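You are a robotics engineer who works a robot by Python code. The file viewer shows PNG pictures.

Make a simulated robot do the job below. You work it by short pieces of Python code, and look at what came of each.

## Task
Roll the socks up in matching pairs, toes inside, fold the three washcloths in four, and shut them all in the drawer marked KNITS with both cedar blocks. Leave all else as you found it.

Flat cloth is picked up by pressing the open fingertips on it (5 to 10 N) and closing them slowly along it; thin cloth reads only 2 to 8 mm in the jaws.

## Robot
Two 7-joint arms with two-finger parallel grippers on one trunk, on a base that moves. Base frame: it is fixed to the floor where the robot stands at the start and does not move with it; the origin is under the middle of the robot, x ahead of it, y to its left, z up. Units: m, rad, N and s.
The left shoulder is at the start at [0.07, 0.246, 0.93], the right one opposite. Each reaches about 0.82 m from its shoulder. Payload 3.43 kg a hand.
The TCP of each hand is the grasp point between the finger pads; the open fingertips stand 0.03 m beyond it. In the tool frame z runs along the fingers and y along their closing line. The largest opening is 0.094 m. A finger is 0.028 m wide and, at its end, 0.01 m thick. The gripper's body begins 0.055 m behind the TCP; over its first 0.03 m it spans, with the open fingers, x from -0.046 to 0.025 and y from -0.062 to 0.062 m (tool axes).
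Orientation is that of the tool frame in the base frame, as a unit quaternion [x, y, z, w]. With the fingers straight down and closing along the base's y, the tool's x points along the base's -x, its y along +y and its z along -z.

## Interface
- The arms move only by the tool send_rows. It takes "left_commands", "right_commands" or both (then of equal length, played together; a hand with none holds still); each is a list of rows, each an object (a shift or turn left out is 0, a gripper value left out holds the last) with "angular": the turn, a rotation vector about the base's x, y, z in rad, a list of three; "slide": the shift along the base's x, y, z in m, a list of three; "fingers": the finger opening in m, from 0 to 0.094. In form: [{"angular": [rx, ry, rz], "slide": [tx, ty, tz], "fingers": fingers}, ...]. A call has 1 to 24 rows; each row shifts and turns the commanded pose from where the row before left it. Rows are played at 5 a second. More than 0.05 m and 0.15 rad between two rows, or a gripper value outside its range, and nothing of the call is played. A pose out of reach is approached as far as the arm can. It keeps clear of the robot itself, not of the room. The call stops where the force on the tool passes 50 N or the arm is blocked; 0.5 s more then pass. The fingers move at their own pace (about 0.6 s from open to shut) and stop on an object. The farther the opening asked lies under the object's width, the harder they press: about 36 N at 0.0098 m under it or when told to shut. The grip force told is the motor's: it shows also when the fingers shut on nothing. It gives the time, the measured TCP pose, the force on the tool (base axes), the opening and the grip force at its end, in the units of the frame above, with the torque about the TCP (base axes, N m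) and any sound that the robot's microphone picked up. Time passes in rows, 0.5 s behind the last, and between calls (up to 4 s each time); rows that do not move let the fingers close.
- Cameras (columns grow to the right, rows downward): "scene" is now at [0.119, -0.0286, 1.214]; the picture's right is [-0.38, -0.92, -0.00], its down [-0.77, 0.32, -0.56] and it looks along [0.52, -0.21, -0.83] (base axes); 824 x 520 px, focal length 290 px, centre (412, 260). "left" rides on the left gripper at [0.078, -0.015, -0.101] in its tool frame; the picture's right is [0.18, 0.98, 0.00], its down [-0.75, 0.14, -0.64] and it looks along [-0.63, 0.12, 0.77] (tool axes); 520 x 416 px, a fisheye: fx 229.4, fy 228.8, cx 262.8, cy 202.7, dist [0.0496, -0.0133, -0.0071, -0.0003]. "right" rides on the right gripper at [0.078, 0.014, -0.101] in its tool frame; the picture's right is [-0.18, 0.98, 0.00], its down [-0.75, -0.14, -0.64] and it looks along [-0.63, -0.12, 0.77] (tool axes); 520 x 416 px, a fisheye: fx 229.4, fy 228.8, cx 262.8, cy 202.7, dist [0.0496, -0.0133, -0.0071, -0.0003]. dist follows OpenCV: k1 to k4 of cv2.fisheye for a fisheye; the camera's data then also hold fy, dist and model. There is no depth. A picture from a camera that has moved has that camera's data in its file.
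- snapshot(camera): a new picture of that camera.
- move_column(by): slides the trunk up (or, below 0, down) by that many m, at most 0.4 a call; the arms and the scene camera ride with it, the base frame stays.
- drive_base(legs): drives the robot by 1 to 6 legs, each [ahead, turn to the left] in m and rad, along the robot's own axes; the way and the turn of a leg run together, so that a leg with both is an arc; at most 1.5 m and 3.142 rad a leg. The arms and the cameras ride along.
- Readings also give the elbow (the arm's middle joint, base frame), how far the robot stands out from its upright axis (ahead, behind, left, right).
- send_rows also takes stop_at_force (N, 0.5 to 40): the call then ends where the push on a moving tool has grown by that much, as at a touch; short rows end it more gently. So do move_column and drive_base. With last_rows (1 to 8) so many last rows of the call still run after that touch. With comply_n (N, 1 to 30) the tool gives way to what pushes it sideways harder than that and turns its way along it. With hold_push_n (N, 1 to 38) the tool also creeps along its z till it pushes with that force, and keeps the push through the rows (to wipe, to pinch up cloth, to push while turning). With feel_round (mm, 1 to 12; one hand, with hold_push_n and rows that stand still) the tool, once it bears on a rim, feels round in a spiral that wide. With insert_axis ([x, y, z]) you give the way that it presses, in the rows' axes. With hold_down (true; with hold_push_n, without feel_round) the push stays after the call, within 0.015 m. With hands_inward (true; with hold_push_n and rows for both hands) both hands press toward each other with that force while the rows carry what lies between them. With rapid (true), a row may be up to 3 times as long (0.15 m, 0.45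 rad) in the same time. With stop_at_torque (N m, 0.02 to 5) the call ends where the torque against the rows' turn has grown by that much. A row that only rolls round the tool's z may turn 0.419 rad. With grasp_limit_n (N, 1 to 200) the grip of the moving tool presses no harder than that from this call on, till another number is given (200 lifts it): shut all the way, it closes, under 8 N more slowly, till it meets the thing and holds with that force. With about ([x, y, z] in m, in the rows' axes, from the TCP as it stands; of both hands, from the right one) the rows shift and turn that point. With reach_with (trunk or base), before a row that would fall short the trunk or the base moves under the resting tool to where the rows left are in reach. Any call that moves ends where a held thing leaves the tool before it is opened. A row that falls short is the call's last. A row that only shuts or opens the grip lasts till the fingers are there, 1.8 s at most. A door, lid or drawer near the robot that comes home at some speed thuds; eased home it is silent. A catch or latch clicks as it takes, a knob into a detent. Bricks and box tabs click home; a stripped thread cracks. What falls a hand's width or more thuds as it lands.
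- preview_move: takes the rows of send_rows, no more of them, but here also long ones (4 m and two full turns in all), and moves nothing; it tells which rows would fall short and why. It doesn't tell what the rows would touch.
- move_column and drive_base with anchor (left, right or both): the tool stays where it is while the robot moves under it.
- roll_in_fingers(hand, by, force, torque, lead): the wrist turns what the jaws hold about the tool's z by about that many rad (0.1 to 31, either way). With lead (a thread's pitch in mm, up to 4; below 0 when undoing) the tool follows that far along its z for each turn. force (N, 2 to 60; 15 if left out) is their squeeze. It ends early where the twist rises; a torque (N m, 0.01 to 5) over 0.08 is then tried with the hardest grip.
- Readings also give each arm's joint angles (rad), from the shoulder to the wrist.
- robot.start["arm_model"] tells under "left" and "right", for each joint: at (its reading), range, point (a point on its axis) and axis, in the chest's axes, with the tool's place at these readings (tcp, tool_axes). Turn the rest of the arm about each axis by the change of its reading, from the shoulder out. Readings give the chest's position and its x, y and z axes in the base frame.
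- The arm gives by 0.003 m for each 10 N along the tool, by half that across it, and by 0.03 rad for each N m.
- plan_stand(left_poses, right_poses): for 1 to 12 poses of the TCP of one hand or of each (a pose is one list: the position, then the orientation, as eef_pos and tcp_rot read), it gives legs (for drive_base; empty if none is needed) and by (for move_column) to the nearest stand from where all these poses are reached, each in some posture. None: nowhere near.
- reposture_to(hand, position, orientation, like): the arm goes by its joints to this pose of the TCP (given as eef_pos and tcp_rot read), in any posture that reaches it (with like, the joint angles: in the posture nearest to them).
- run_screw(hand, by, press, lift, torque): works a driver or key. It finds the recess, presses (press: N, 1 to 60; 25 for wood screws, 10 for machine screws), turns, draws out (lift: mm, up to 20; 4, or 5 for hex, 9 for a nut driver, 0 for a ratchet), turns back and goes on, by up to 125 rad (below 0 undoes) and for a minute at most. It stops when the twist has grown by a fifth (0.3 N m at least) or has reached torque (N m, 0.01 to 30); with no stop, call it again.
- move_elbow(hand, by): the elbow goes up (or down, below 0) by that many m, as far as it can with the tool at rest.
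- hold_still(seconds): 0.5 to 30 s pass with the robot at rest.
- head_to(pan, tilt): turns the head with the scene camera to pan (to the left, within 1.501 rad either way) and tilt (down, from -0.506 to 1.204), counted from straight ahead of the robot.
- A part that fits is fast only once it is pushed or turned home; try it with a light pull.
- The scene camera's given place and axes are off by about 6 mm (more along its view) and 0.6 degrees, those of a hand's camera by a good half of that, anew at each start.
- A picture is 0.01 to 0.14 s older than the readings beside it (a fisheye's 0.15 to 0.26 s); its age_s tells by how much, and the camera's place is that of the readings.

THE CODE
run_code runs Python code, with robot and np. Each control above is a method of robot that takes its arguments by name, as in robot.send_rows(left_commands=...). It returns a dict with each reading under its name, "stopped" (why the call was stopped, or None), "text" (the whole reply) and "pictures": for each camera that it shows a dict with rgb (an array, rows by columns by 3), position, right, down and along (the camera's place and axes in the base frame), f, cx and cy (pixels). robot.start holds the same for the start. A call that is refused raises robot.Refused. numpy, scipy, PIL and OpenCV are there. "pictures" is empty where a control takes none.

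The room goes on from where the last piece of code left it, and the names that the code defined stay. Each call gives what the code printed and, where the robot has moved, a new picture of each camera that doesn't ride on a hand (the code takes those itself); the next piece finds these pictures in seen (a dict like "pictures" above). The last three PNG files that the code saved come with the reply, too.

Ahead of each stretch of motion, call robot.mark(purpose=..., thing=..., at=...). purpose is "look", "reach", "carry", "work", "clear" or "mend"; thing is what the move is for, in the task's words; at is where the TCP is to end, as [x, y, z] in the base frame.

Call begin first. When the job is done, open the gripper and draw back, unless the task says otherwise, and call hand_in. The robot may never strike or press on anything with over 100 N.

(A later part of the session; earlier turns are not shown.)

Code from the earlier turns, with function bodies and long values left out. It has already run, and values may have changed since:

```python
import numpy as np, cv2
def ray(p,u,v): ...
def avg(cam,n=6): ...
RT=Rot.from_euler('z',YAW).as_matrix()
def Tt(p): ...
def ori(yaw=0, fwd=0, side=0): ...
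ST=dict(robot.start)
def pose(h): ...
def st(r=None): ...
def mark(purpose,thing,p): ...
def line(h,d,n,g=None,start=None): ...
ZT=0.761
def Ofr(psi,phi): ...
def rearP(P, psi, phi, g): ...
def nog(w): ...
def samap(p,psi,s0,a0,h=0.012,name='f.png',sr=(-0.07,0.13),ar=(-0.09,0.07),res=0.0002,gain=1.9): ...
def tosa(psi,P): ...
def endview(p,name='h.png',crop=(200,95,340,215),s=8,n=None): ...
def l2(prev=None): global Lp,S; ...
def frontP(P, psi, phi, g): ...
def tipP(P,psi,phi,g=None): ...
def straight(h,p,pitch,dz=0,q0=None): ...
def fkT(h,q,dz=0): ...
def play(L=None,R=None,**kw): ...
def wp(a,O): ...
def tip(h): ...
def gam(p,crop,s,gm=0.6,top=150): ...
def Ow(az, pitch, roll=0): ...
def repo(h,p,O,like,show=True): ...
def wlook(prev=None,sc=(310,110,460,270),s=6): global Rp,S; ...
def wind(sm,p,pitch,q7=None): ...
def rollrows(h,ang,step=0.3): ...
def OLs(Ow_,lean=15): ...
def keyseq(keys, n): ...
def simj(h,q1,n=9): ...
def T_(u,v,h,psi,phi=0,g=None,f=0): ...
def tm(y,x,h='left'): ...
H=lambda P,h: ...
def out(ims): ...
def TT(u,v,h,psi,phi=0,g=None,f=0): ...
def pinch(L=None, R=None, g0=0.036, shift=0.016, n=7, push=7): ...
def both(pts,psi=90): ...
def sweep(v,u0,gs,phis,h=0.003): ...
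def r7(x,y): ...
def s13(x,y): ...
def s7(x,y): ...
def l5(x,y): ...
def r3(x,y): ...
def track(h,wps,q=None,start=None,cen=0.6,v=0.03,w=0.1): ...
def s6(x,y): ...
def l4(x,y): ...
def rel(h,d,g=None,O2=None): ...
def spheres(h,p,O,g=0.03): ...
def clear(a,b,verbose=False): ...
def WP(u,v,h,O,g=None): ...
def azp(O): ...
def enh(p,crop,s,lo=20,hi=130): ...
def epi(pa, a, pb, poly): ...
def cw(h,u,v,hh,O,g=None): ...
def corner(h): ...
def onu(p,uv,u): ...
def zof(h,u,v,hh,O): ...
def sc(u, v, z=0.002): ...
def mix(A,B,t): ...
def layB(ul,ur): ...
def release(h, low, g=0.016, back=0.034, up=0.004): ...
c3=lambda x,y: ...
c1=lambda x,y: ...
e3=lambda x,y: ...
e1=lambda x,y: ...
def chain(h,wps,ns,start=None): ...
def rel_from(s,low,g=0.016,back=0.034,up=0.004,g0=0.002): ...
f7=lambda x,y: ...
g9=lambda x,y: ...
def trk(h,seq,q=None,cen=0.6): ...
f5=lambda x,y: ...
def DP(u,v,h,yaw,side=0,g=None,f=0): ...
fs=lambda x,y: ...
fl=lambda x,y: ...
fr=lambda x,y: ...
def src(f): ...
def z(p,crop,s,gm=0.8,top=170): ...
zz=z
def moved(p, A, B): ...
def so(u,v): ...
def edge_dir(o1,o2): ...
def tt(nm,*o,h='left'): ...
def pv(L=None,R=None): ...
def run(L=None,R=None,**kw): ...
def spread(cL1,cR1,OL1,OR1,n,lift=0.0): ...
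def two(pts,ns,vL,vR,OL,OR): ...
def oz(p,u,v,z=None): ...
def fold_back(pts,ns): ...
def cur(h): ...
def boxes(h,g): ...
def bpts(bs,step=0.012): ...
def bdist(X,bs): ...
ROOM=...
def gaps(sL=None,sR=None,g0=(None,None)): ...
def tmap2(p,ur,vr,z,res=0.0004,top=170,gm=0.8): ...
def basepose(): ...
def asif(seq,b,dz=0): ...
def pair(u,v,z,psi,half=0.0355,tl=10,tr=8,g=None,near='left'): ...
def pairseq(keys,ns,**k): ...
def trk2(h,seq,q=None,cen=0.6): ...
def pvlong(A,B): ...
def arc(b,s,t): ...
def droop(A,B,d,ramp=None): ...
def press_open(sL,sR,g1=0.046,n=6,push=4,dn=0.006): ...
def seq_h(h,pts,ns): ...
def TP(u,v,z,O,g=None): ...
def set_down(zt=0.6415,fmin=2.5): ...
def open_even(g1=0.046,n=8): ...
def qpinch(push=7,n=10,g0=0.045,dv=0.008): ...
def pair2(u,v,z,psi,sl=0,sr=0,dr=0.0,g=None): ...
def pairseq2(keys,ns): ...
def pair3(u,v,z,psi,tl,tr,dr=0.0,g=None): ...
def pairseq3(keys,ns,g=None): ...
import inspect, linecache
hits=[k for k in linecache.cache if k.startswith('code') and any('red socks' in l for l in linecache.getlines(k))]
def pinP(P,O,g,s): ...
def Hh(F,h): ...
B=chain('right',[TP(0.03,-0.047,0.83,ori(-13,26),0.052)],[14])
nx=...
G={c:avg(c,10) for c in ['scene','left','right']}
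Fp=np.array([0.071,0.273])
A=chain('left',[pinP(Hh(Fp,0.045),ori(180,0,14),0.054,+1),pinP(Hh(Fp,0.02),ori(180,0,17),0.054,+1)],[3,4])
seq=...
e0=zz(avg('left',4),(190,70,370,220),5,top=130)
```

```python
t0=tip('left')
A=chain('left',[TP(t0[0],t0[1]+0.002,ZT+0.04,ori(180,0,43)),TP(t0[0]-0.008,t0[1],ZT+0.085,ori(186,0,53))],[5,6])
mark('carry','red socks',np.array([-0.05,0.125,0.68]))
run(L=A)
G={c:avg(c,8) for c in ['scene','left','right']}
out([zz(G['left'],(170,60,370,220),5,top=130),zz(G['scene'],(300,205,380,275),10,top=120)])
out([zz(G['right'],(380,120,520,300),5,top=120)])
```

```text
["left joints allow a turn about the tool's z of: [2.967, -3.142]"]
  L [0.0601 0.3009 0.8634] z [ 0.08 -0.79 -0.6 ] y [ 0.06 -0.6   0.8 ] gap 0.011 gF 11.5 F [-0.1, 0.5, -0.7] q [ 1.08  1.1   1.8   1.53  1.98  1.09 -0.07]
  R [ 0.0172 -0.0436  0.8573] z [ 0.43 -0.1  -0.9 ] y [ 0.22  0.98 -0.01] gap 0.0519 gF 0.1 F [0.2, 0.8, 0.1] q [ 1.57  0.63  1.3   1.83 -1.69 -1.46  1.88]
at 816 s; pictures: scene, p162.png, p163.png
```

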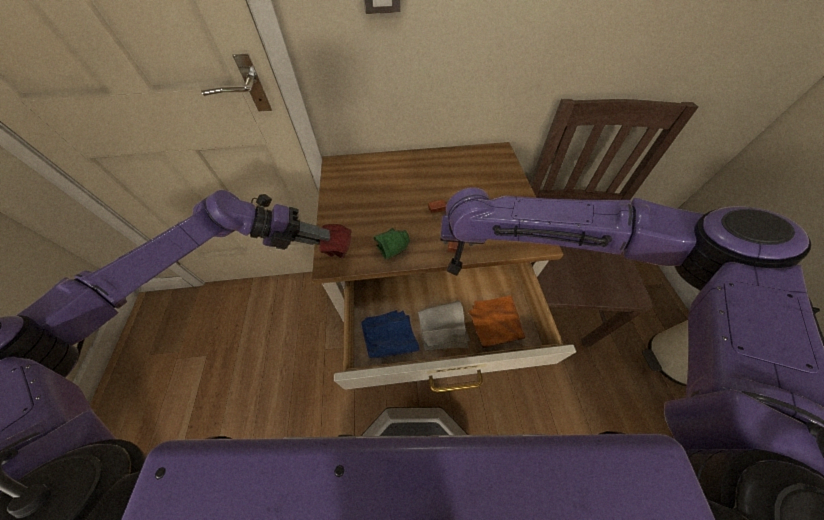

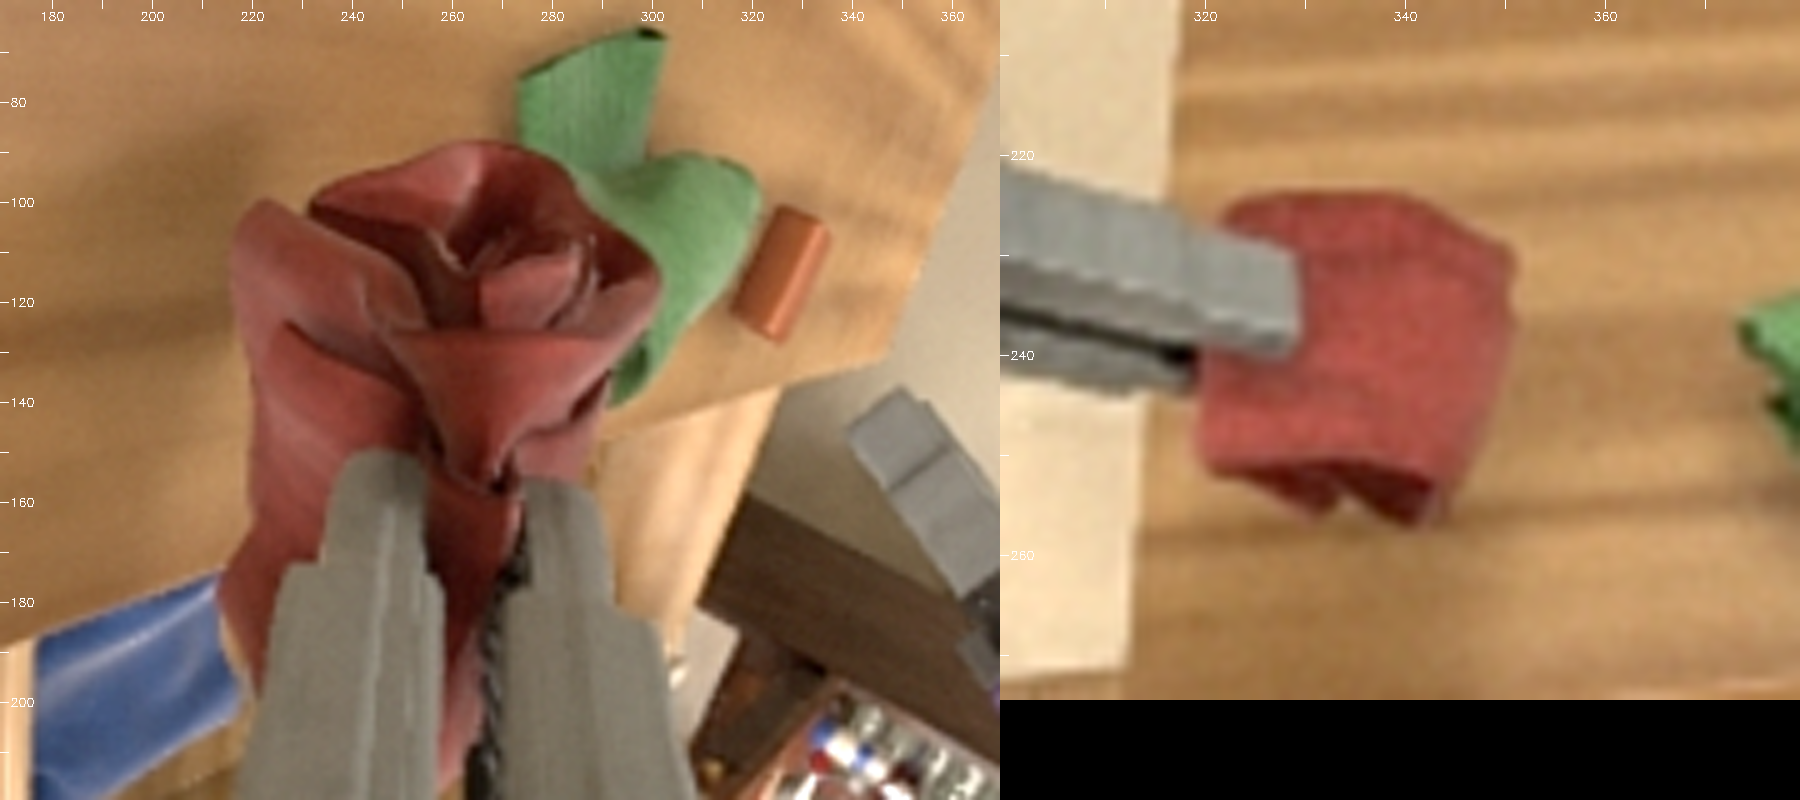

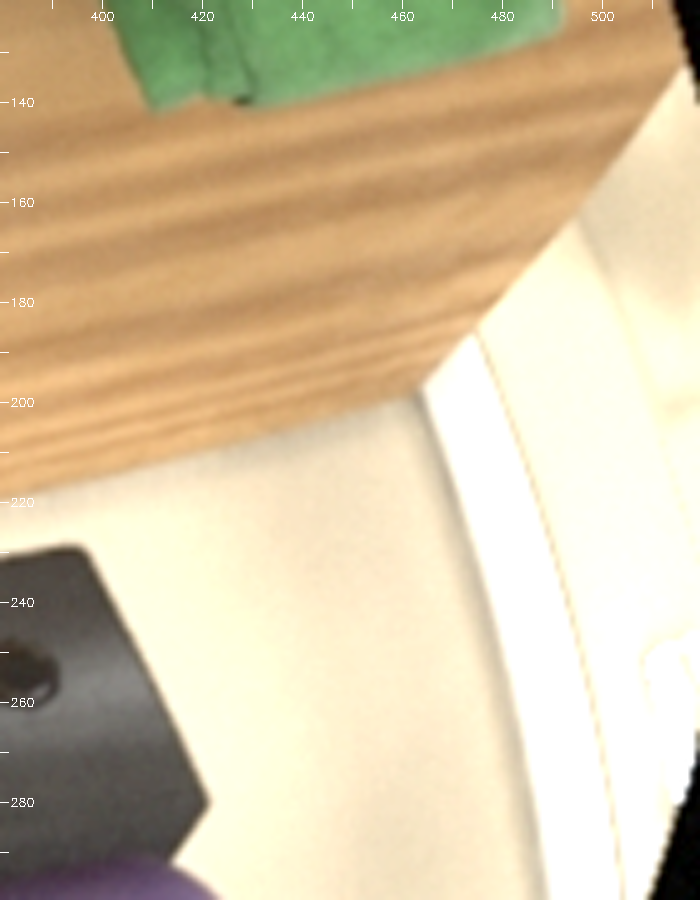

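```python
def sidepts(p,h,pts,x):
    P,O=tip(h),pose(h)[1]; R_=[]
    for px,xx in zip(pts,x):
        o,d=ray(p,*px)[:2]; o=O.T@(Tt(o)-P); d=O.T@(RT.T@d); X=o+d*(xx-o[0])/d[0]; Wd=O@X
        hz=O[:,2].copy(); hz[2]=0; hz/=np.linalg.norm(hz)
        R_.append((px,X[1:].round(3).tolist(),'fwd %.3f up %.3f'%(Wd@hz,Wd[2])))
    return R_
for r_ in sidepts(G['left'],'left',[(222,100),(216,112),(231,101),(262,88),(301,112),(245,125),(226,124)],[0.022,0.022,0.04,0.04,0.04,0.04,0.02]): print(r_)
for r_ in sidepts(G['left'],'left',[(213,178),(221,160)],[-0.035,-0.02]): print(r_)
print(oz(G['scene'],*so(351,235),0.83),oz(G['scene'],*so(342,257),0.81),tip('left'))
```

```text
((222, 100), [-0.039, 0.066], 'fwd 0.029 up -0.071')
((216, 112), [-0.038, 0.032], 'fwd 0.002 up -0.050')
((231, 101), [-0.026, 0.003], 'fwd -0.013 up -0.022')
((262, 88), [-0.008, 0.056], 'fwd 0.040 up -0.040')
((301, 112), [0.017, 0.007], 'fwd 0.015 up 0.009')
((245, 125), [-0.015, -0.033], 'fwd -0.035 up 0.008')
((226, 124), [-0.028, 0.016], 'fwd -0.005 up -0.032')
((213, 178), [-0.036, 0.029], 'fwd 0.002 up -0.046')
((221, 160), [-0.031, 0.035], 'fwd 0.009 up -0.046')
[0.076  0.2195 0.83  ] [0.025 0.245 0.81 ] [0.06262639 0.27704042 0.84535756]
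at 816 s; pictures: none, as the robot has not moved
```

```python
ROOM['front']=((-0.249,-0.221),(-0.28,0.27),(0.60,0.736)); ROOM['edge']=((-0.004,0.05),(-0.34,0.333),(0.735,0.7605))
vr_=0.12
carry=chain('left',[TP(0.01,0.245,0.855,ori(222,0,53)),TP(-0.055,0.17,0.835,ori(256,0,53)),TP(-0.075,vr_+0.008,0.775,ori(268,0,52)),TP(-0.066,vr_,0.728,ori(270,0,52)),TP(-0.02,vr_,0.703,ori(270,0,53))],[6,6,4,3,5])
lay=chain('left',[TP(-0.022,vr_,0.682,ori(270,0,53)),TP(-0.028,vr_,0.663,ori(270,0,53))],[3,3],start=carry[-1])
Pu=np.array([-0.028,vr_,0.663])+ori(270,0,53)[:,1]*0.0055
relz=[pinP(Pu+np.array([du,0,dz]),ori(270,0,ph),g,+1) for du,dz,ph,g in [(0,0.001,48,0.016),(0,0.002,42,0.021),(-0.001,0.003,36,0.027),(-0.002,0.004,30,0.033),(-0.004,0.005,24,0.038),(-0.008,0.012,20,0.04),(-0.02,0.03,18,0.04),(-0.035,0.06,15,0.04)]]
print(gaps(carry),gaps(lay),gaps(relz)); print(pvlong(carry[2::3]+lay[2::3]+relz[1::2],None))
print([ (s[0]+0.03*s[1][:,2]-s[1][:,1]*(s[2]/2+0.01)).round(3) for s in relz])
```

```text
{'Lfront': (0.025, 18), 'Llwall': (0.029, 23), 'Ledge': (0.018, 23)} {'Lfront': (0.018, 5), 'Llwall': (0.017, 5), 'Ledge': (0.02, 0)} {'hands': (0.052, 7), 'Lfront': (0.033, 0), 'Llwall': (0.017, 0), 'Ledge': (0.021, 4)}
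every row is in reach
[array([-0.042,  0.12 ,  0.649]), array([-0.048,  0.12 ,  0.649]), array([-0.056,  0.12 ,  0.649]), array([-0.064,  0.12 ,  0.65 ]), array([-0.073,  0.12 ,  0.653]), array([-0.08 ,  0.12 ,  0.662]), array([-0.092,  0.12 ,  0.682]), array([-0.108,  0.12 ,  0.714])]
at 816 s; pictures: scene
```

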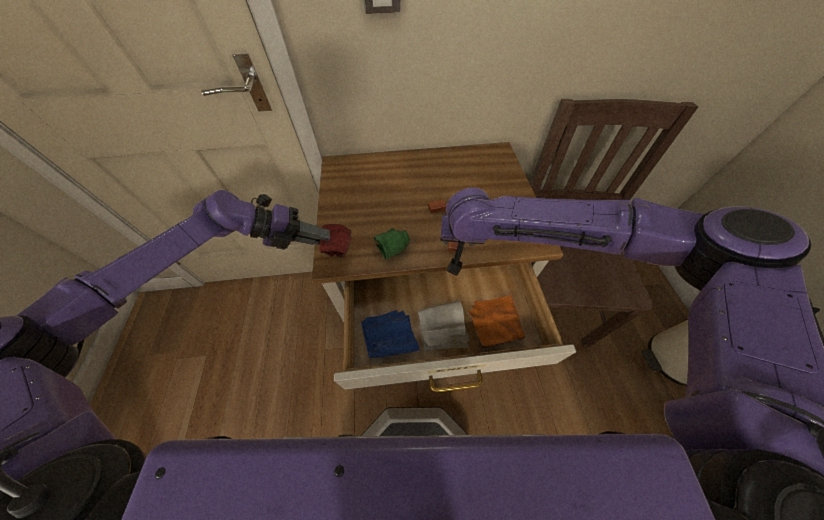

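```python
carry=chain('left',[TP(0.01,0.245,0.855,ori(222,0,53)),TP(-0.055,0.17,0.835,ori(256,0,53)),TP(-0.075,vr_+0.008,0.775,ori(268,0,52)),TP(-0.066,vr_,0.728,ori(270,0,52)),TP(-0.014,vr_,0.703,ori(270,0,53))],[7,7,4,4,6])
print(gaps(carry))
mark('carry','red socks',TP(-0.02,vr_,0.663,ori(270,0,53))[0])
run(L=carry)
G={c:avg(c,8) for c in ['scene','left']}
out([zz(G['left'],(110,20,410,240),4,top=100),zz(G['scene'],(345,260,435,330),7,top=100)])
```

```text
{'hands': (0.059, 19), 'Lfront': (0.025, 21), 'Llwall': (0.029, 27), 'Ledge': (0.012, 27)}
["left joints allow a turn about the tool's z of: [5.411, -0.873]"]
  L [-0.0383  0.1185  0.7213] z [ 0.8  0.  -0.6] y [0.6 0.  0.8] gap 0.0101 gF 9.4 F [-1.9, -0.5, 0.7] q [ 0.66  0.43  1.63  1.75 -0.76  1.69  2.7 ]
  R [ 0.0172 -0.0438  0.8574] z [ 0.43 -0.1  -0.9 ] y [ 0.22  0.98 -0.01] gap 0.0519 gF 0.0 F [-0.2, 1.0, 0.3] q [ 1.54  0.64  1.32  1.82 -1.7  -1.47  1.88]
at 822 s; pictures: scene, p164.png
```

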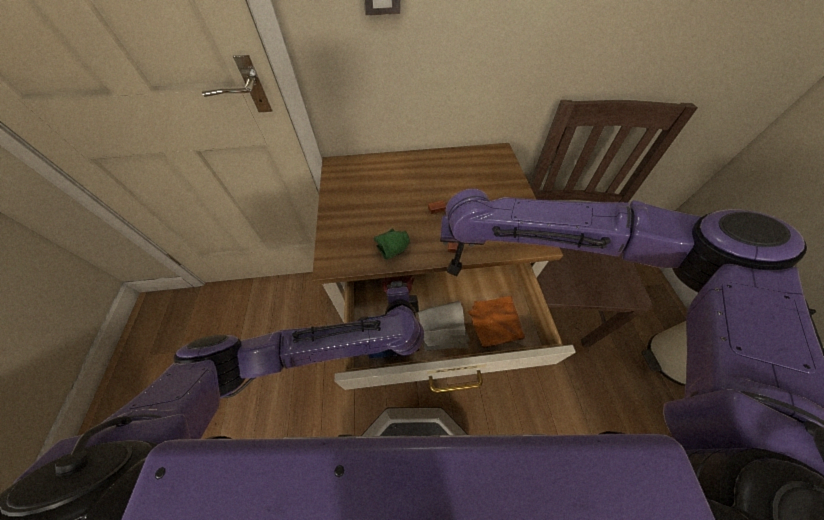

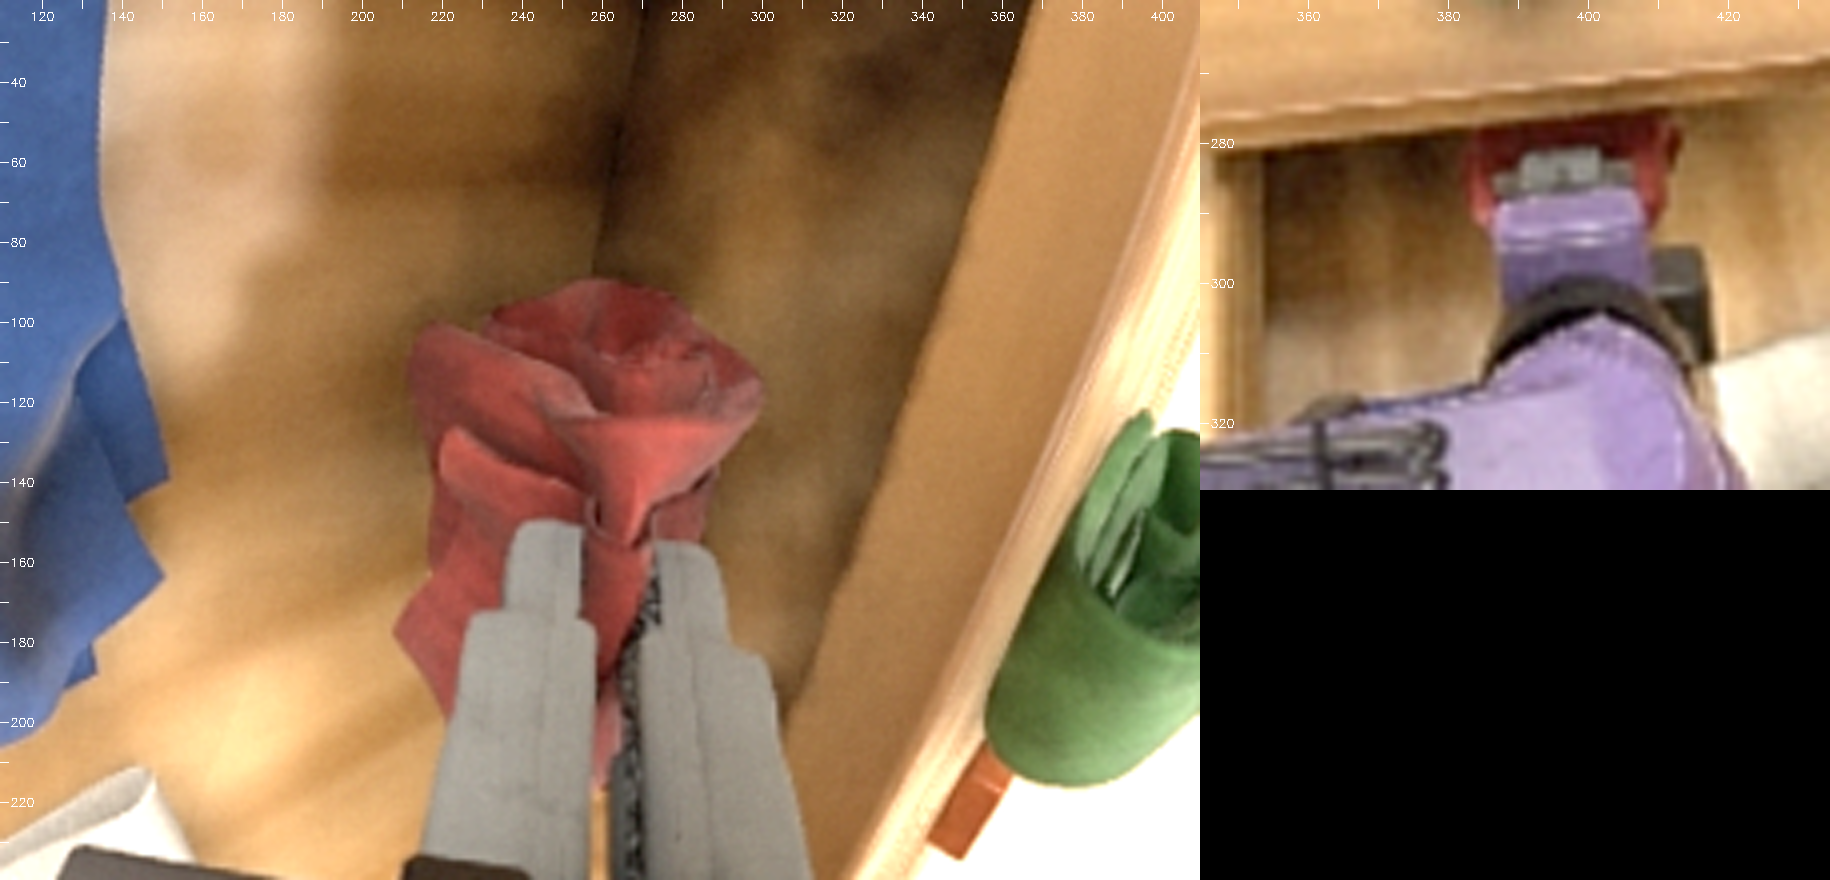

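```python
print([oz(G['left'],*p,0.634) for p in [(269,8),(264,50),(258.5,85)]],[oz(G['left'],*p,0.640) for p in [(151,140),(150,163),(136,40),(147,211)]])
```

```text
[array([0.0525, 0.228 , 0.634 ]), array([0.0579, 0.188 , 0.634 ]), array([0.0599, 0.1529, 0.634 ])] [array([-0.059 ,  0.1266,  0.64  ]), array([-0.0613,  0.1094,  0.64  ]), array([-0.0682,  0.1917,  0.64  ]), array([-0.0697,  0.0684,  0.64  ])]
at 822 s; pictures: none, as the robot has not moved
```

```python
lay=chain('left',[TP(-0.019,vr_,0.682,ori(270,0,53)),TP(-0.025,vr_,0.663,ori(270,0,53))],[4,4])
run(L=lay)
e0=zz(avg('left',6),(130,50,380,240),4,top=90)
out([e0])
```

```text
["left joints allow a turn about the tool's z of: [6.283, -0.698]"]
  L [-0.0489  0.1207  0.6811] z [ 0.8 -0.  -0.6] y [ 0.6  -0.01  0.8 ] gap 0.0101 gF 9.8 F [-2.6, -0.3, 0.3] q [ 0.61  0.41  1.59  1.66 -0.79  1.6   2.8 ]
  R [ 0.0171 -0.0437  0.8574] z [ 0.43 -0.1  -0.9 ] y [ 0.22  0.98 -0.01] gap 0.0519 gF 0.1 F [0.2, 0.7, 0.1] q [ 1.54  0.64  1.32  1.82 -1.7  -1.47  1.88]
at 824 s; pictures: scene, p165.png
```

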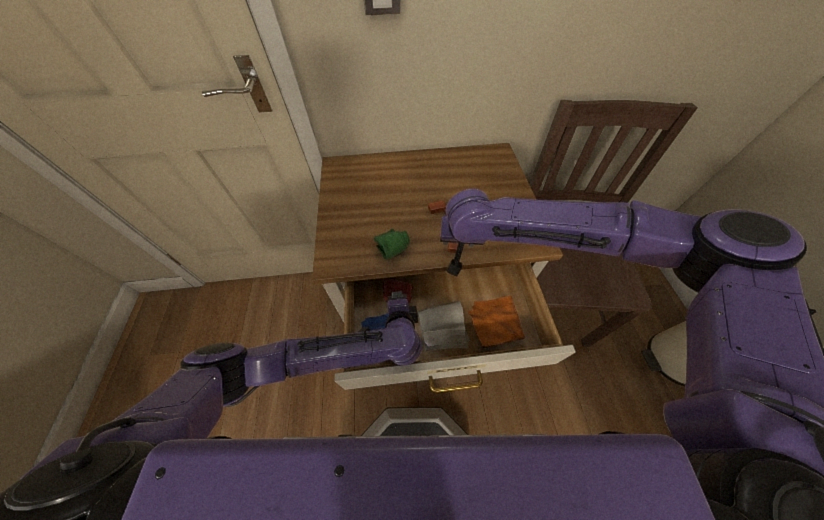

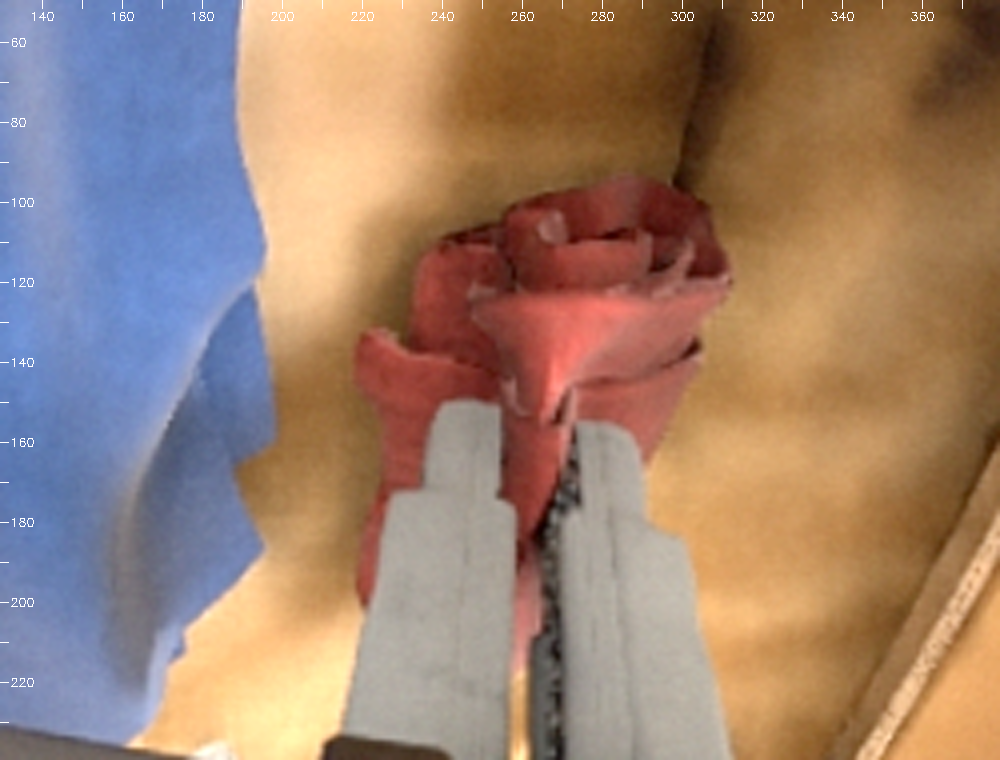

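```python
O_=pose('left')[1]; Pu=tip('left')+O_[:,1]*0.005
relz=[pinP(Pu+np.array([du,0,dz]),ori(270,0,ph),g,+1) for du,dz,ph,g in [(0.001,0.001,48,0.016),(0.002,0.002,42,0.022),(0.002,0.003,36,0.028),(0.002,0.004,30,0.035),(0.001,0.005,24,0.041),(-0.001,0.007,20,0.045)]]
print(gaps(relz))
mark('clear','red socks',relz[-1][0])
run(L=relz,show=False)
e0=zz(avg('left',6),(150,50,380,240),4,top=90)
up=chain('left',[pinP(Pu+np.array([-0.008,0,0.03]),ori(270,0,19),0.045,+1),pinP(Pu+np.array([-0.035,0.005,0.06]),ori(268,0,20),0.045,+1)],[3,3])
print(gaps(up))
run(L=up)
G={c:avg(c,10) for c in ['scene','left']}
out([e0,zz(G['left'],(190,30,400,220),4,top=90)]); out([zz(G['scene'],(345,260,435,330),7,top=100),tmap2(G['left'],(-0.1,0.08),(0.03,0.22),0.65,res=0.0003,top=90)])
```

```text
{'hands': (0.058, 5), 'Lfront': (0.036, 0), 'Llwall': (0.016, 0), 'Ledge': (0.013, 5)}
{'hands': (0.056, 1), 'Llwall': (0.054, 0), 'Ledge': (0.019, 0)}
["left joints allow a turn about the tool's z of: [6.283, -1.396]"]
  L [-0.0881  0.1267  0.7479] z [ 0.35 -0.01 -0.94] y [ 0.94 -0.03  0.35] gap 0.0452 gF 0.1 F [-0.7, 0.1, -0.1] q [ 0.77  0.5   1.76  1.92 -0.1   1.86  2.4 ]
  R [ 0.0171 -0.0435  0.8575] z [ 0.43 -0.1  -0.9 ] y [ 0.22  0.98 -0.01] gap 0.0519 gF 0.1 F [0.2, 0.8, 0.2] q [ 1.54  0.64  1.32  1.82 -1.7  -1.47  1.88]
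at 828 s; pictures: scene, p166.png, p167.png
```

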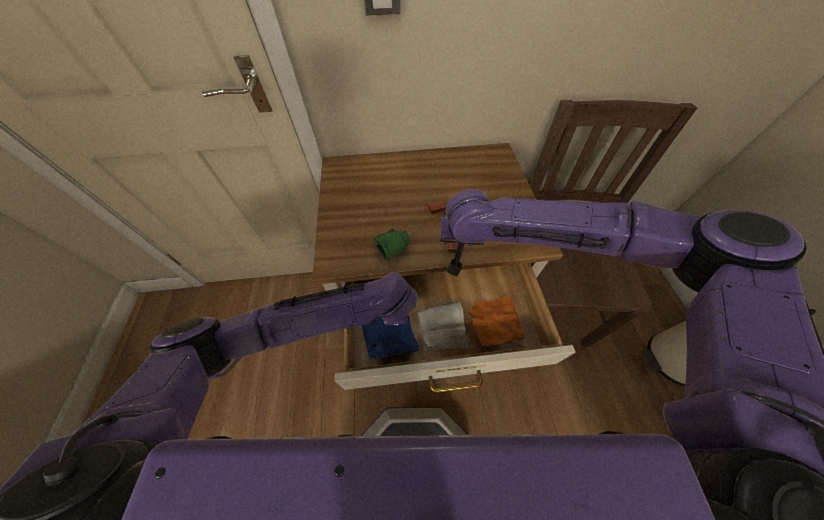

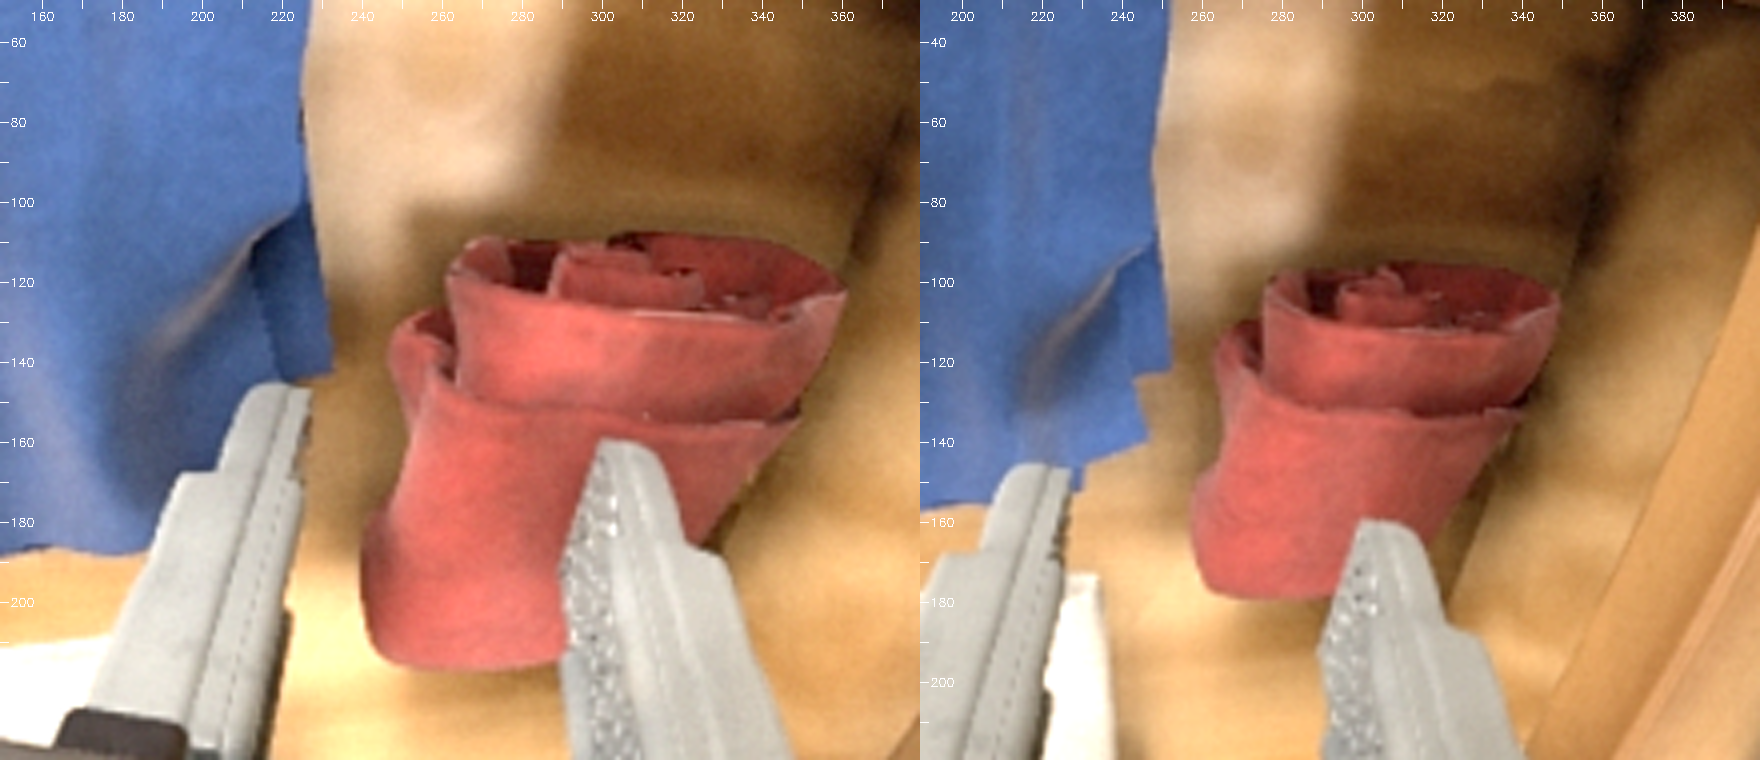

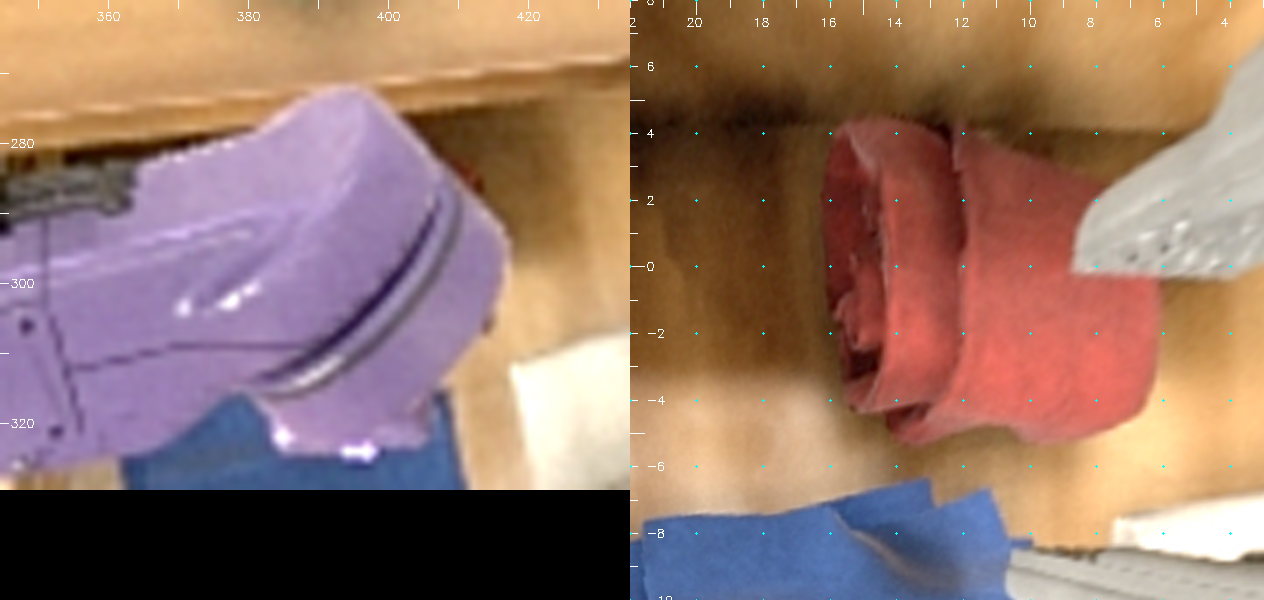

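```python
Ob=ori(-17,34)
tb=np.array([0.0525,-0.0465,ZT+0.012])
B=chain('right',[TP(*(tb-0.035*Ob[:,2]),Ob,0.05),TP(*tb,Ob,0.05)],[4,4])
A=chain('left',[TP(-0.075,0.15,0.79,ori(275,0,16),0.054),TP(-0.04,0.165,0.835,ori(282,0,13),0.054)],[4,4])
print(gaps(A,B))
mark('reach','cedar block',B[-1][0])
run(L=A,R=B,show=False)
e0=zz(avg('right',4),(170,90,350,230),5,top=140)
run(R=line('right',(0,0,0),1,g=0.019))
out([e0,zz(avg('right',4),(170,90,350,230),5,top=140)])
```

```text
{'hands': (0.047, 2), 'Ledge': (0.038, 1), 'Redge': (0.005, 7)}
["right joints allow a turn about the tool's z of: [1.047, -5.411]"]
  L [-0.0465  0.1635  0.8634] z [ 0.22  0.05 -0.98] y [0.95 0.21 0.22] gap 0.0542 gF 0.1 F [-0.8, -0.5, 0.0] q [1.   0.56 1.92 1.96 0.13 2.19 2.34]
  R [ 0.0366 -0.0427  0.7977] z [ 0.53 -0.17 -0.83] y [ 0.29  0.96 -0.  ] gap 0.0287 gF 35.0 F [-0.2, 1.1, 0.1] q [ 1.43  0.54  1.24  1.71 -2.   -1.39  2.05]
at 831 s; pictures: scene, p168.png
```

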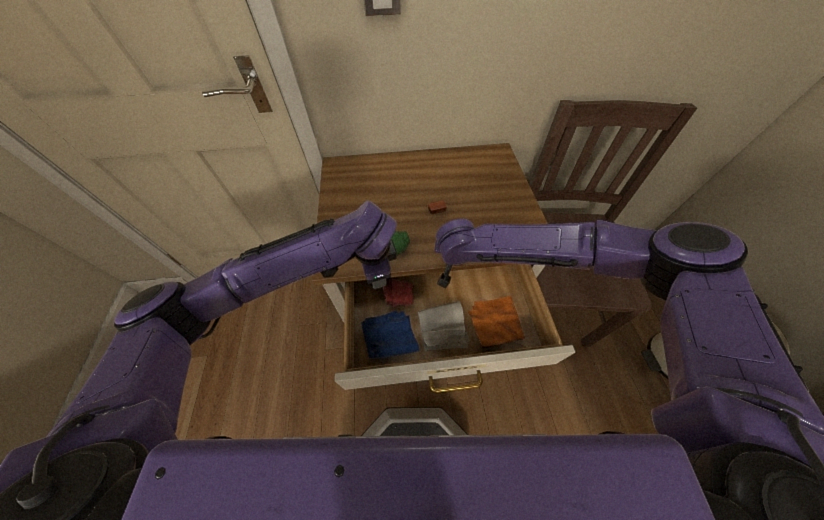

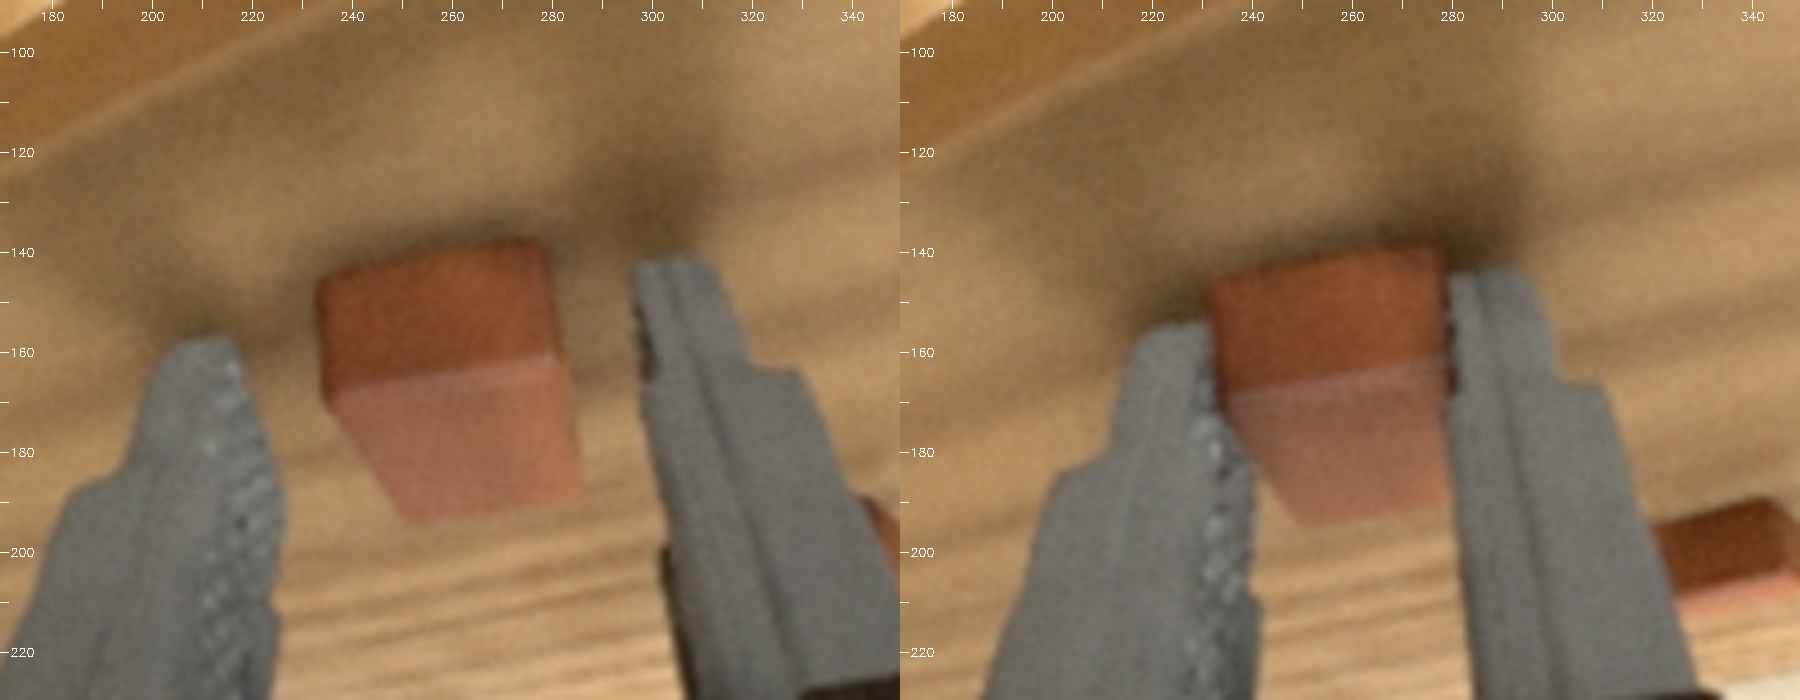

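```python
Op=ori(0,34); vb=-0.185
B=chain('right',[TP(0.045,-0.05,ZT+0.04,Ob),TP(-0.03,-0.12,ZT+0.045,ori(-8,34)),TP(-0.058,vb+0.01,0.76,Op),TP(-0.052,vb,0.705,Op),TP(-0.016,vb,0.662,Op),TP(-0.013,vb,0.6475,Op)],[3,5,4,3,4,3])
dg=np.array([np.cos(np.radians(20)),np.sin(np.radians(20))])
Fg=np.array([0.069,0.113])
hold=cur('left')
A=chain('left',[hold,pinP(Hh(Fg,0.062),ori(290,0,12),0.054,+1)],[6,12]); A=A+[A[-1]]*(len(B)-len(A))
print(gaps(A,B),pv(A,B))
mark('carry','cedar block',B[-1][0])
run(L=A,R=B)
G={c:avg(c,8) for c in ['scene','left','right']}
out([zz(G['right'],(150,40,370,230),4,top=100),zz(G['left'],(190,60,390,220),5,top=120)])
out([tmap2(G['left'],(0.0,0.16),(0.03,0.19),ZT+0.02,res=0.0002,top=120),tmap2(G['scene'],(0.0,0.16),(0.03,0.19),ZT+0.02,res=0.0002,top=120)])
```

```text
{'hands': (0.056, 0), 'Rfront': (0.015, 14), 'Rrwall': (0.007, 21), 'Ledge': (0.049, 21), 'Redge': (0.014, 0)} every row is in reach
["left joints allow a turn about the tool's z of: [5.76, -1.222]", "right joints allow a turn about the tool's z of: [2.094, -5.411]"]
  L [0.0387 0.101  0.8466] z [ 0.19  0.08 -0.98] y [0.92 0.33 0.21] gap 0.0542 gF 0.1 F [-0.7, 0.4, 0.6] q [1.07 0.24 1.94 1.42 0.13 2.09 2.33]
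  R [-0.0303 -0.1847  0.6726] z [ 0.56  0.   -0.83] y [0.01 1.   0.01] gap 0.0287 gF 35.1 F [-0.2, 1.3, 0.9] q [ 1.25  0.93  1.06  1.73 -2.59 -0.73  1.7 ]
at 835 s; pictures: scene, p169.png, p170.png
```

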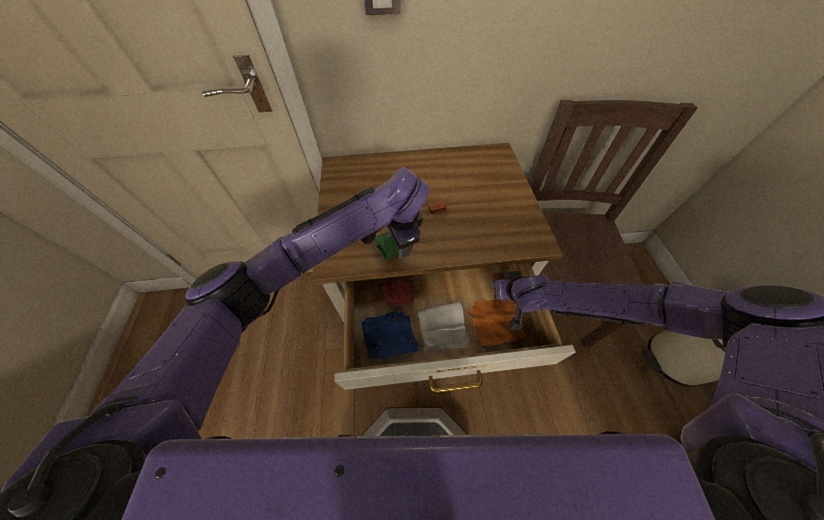

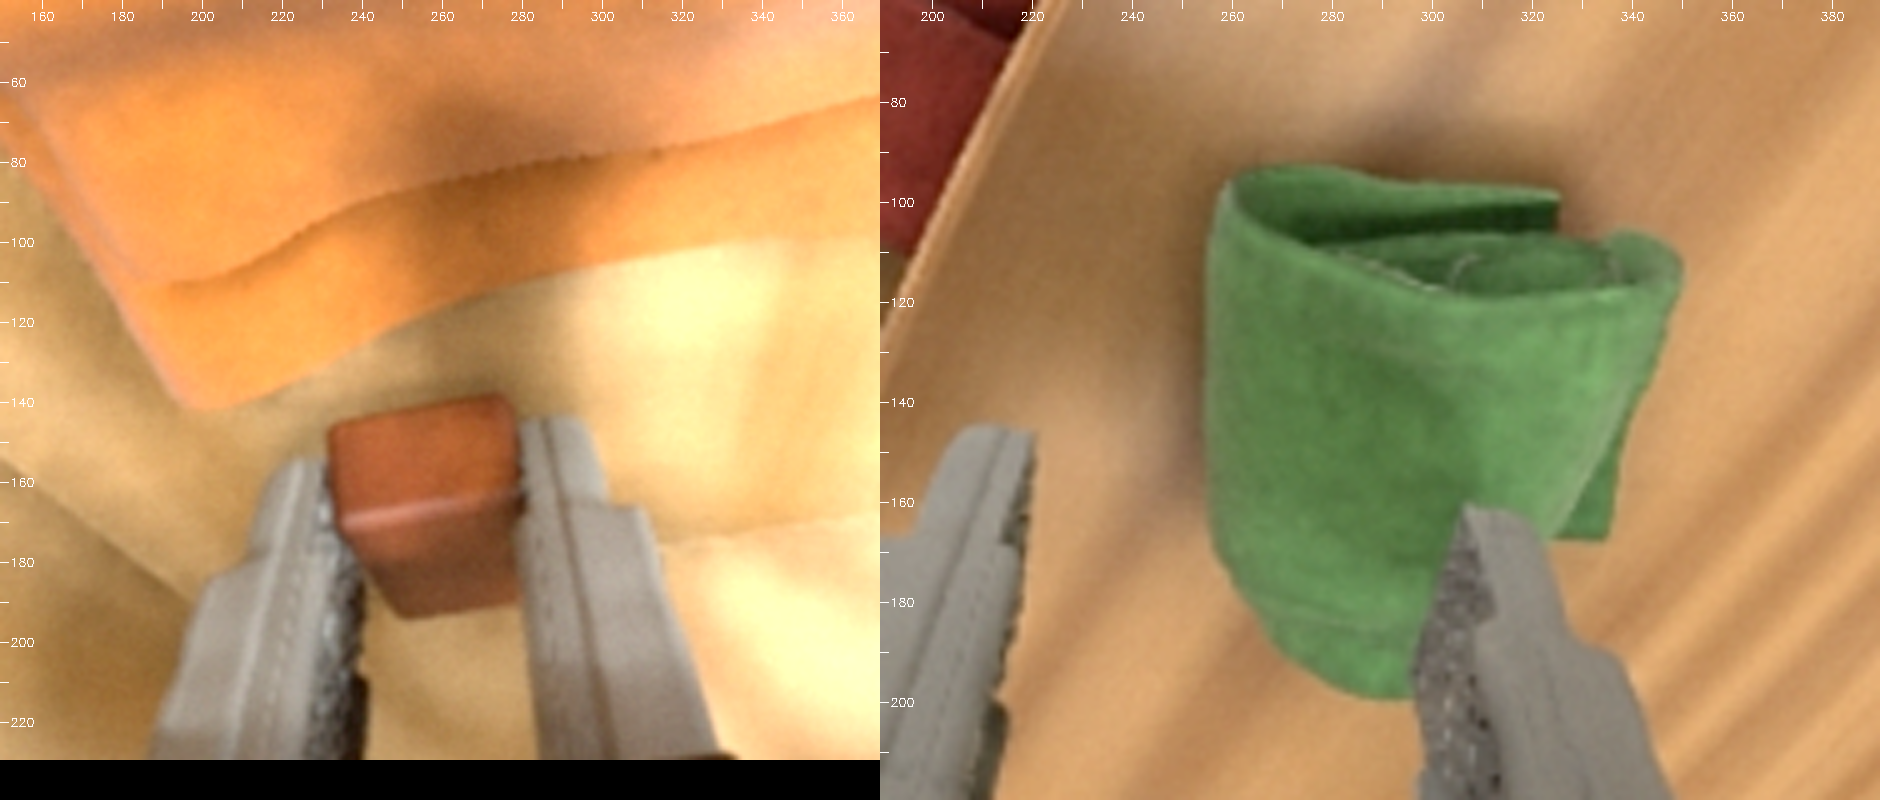

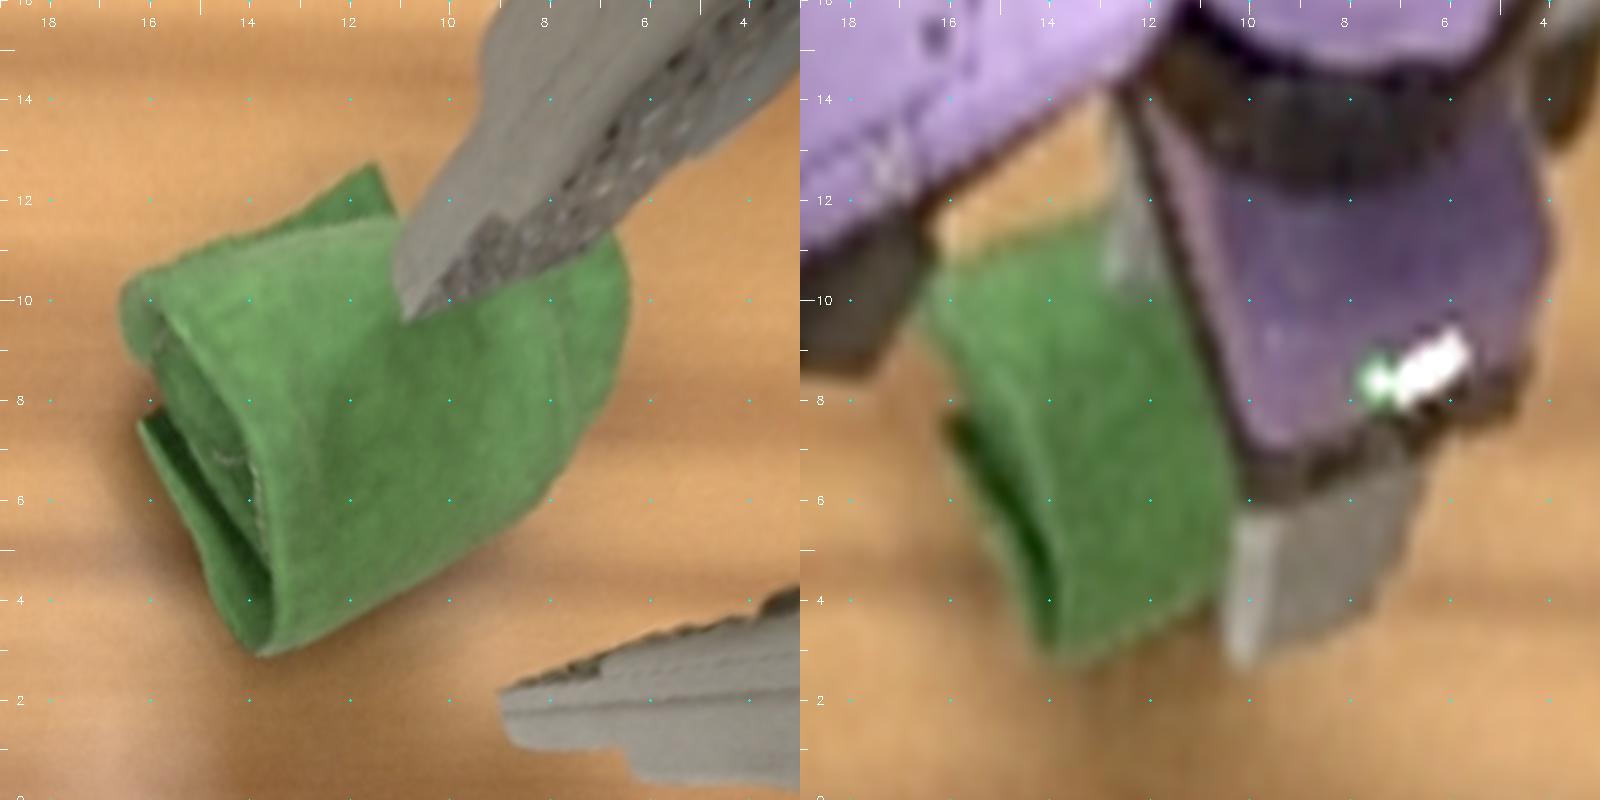

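```python
st()
ps=avg('scene',4); pr=avg('right',4); pl=avg('left',4)
out([ps['rgb']]); out([pr['rgb'],pl['rgb']])
print(tip('right'),tip('left'))
```

```text
L [0.0387 0.101  0.8466] z [ 0.19  0.08 -0.98] y [0.92 0.33 0.21] gap 0.0542 gF 0.1 F [-0.7, 0.4, 0.6] q [1.07 0.24 1.94 1.42 0.13 2.09 2.33]
  R [-0.0303 -0.1847  0.6726] z [ 0.56  0.   -0.83] y [0.01 1.   0.01] gap 0.0287 gF 35.1 F [-0.2, 1.3, 0.9] q [ 1.25  0.93  1.06  1.73 -2.59 -0.73  1.7 ]
[-0.01337791 -0.18463786  0.64780201] [0.04448792 0.10330509 0.81725799]
at 835 s; pictures: p171.png, p172.png
```

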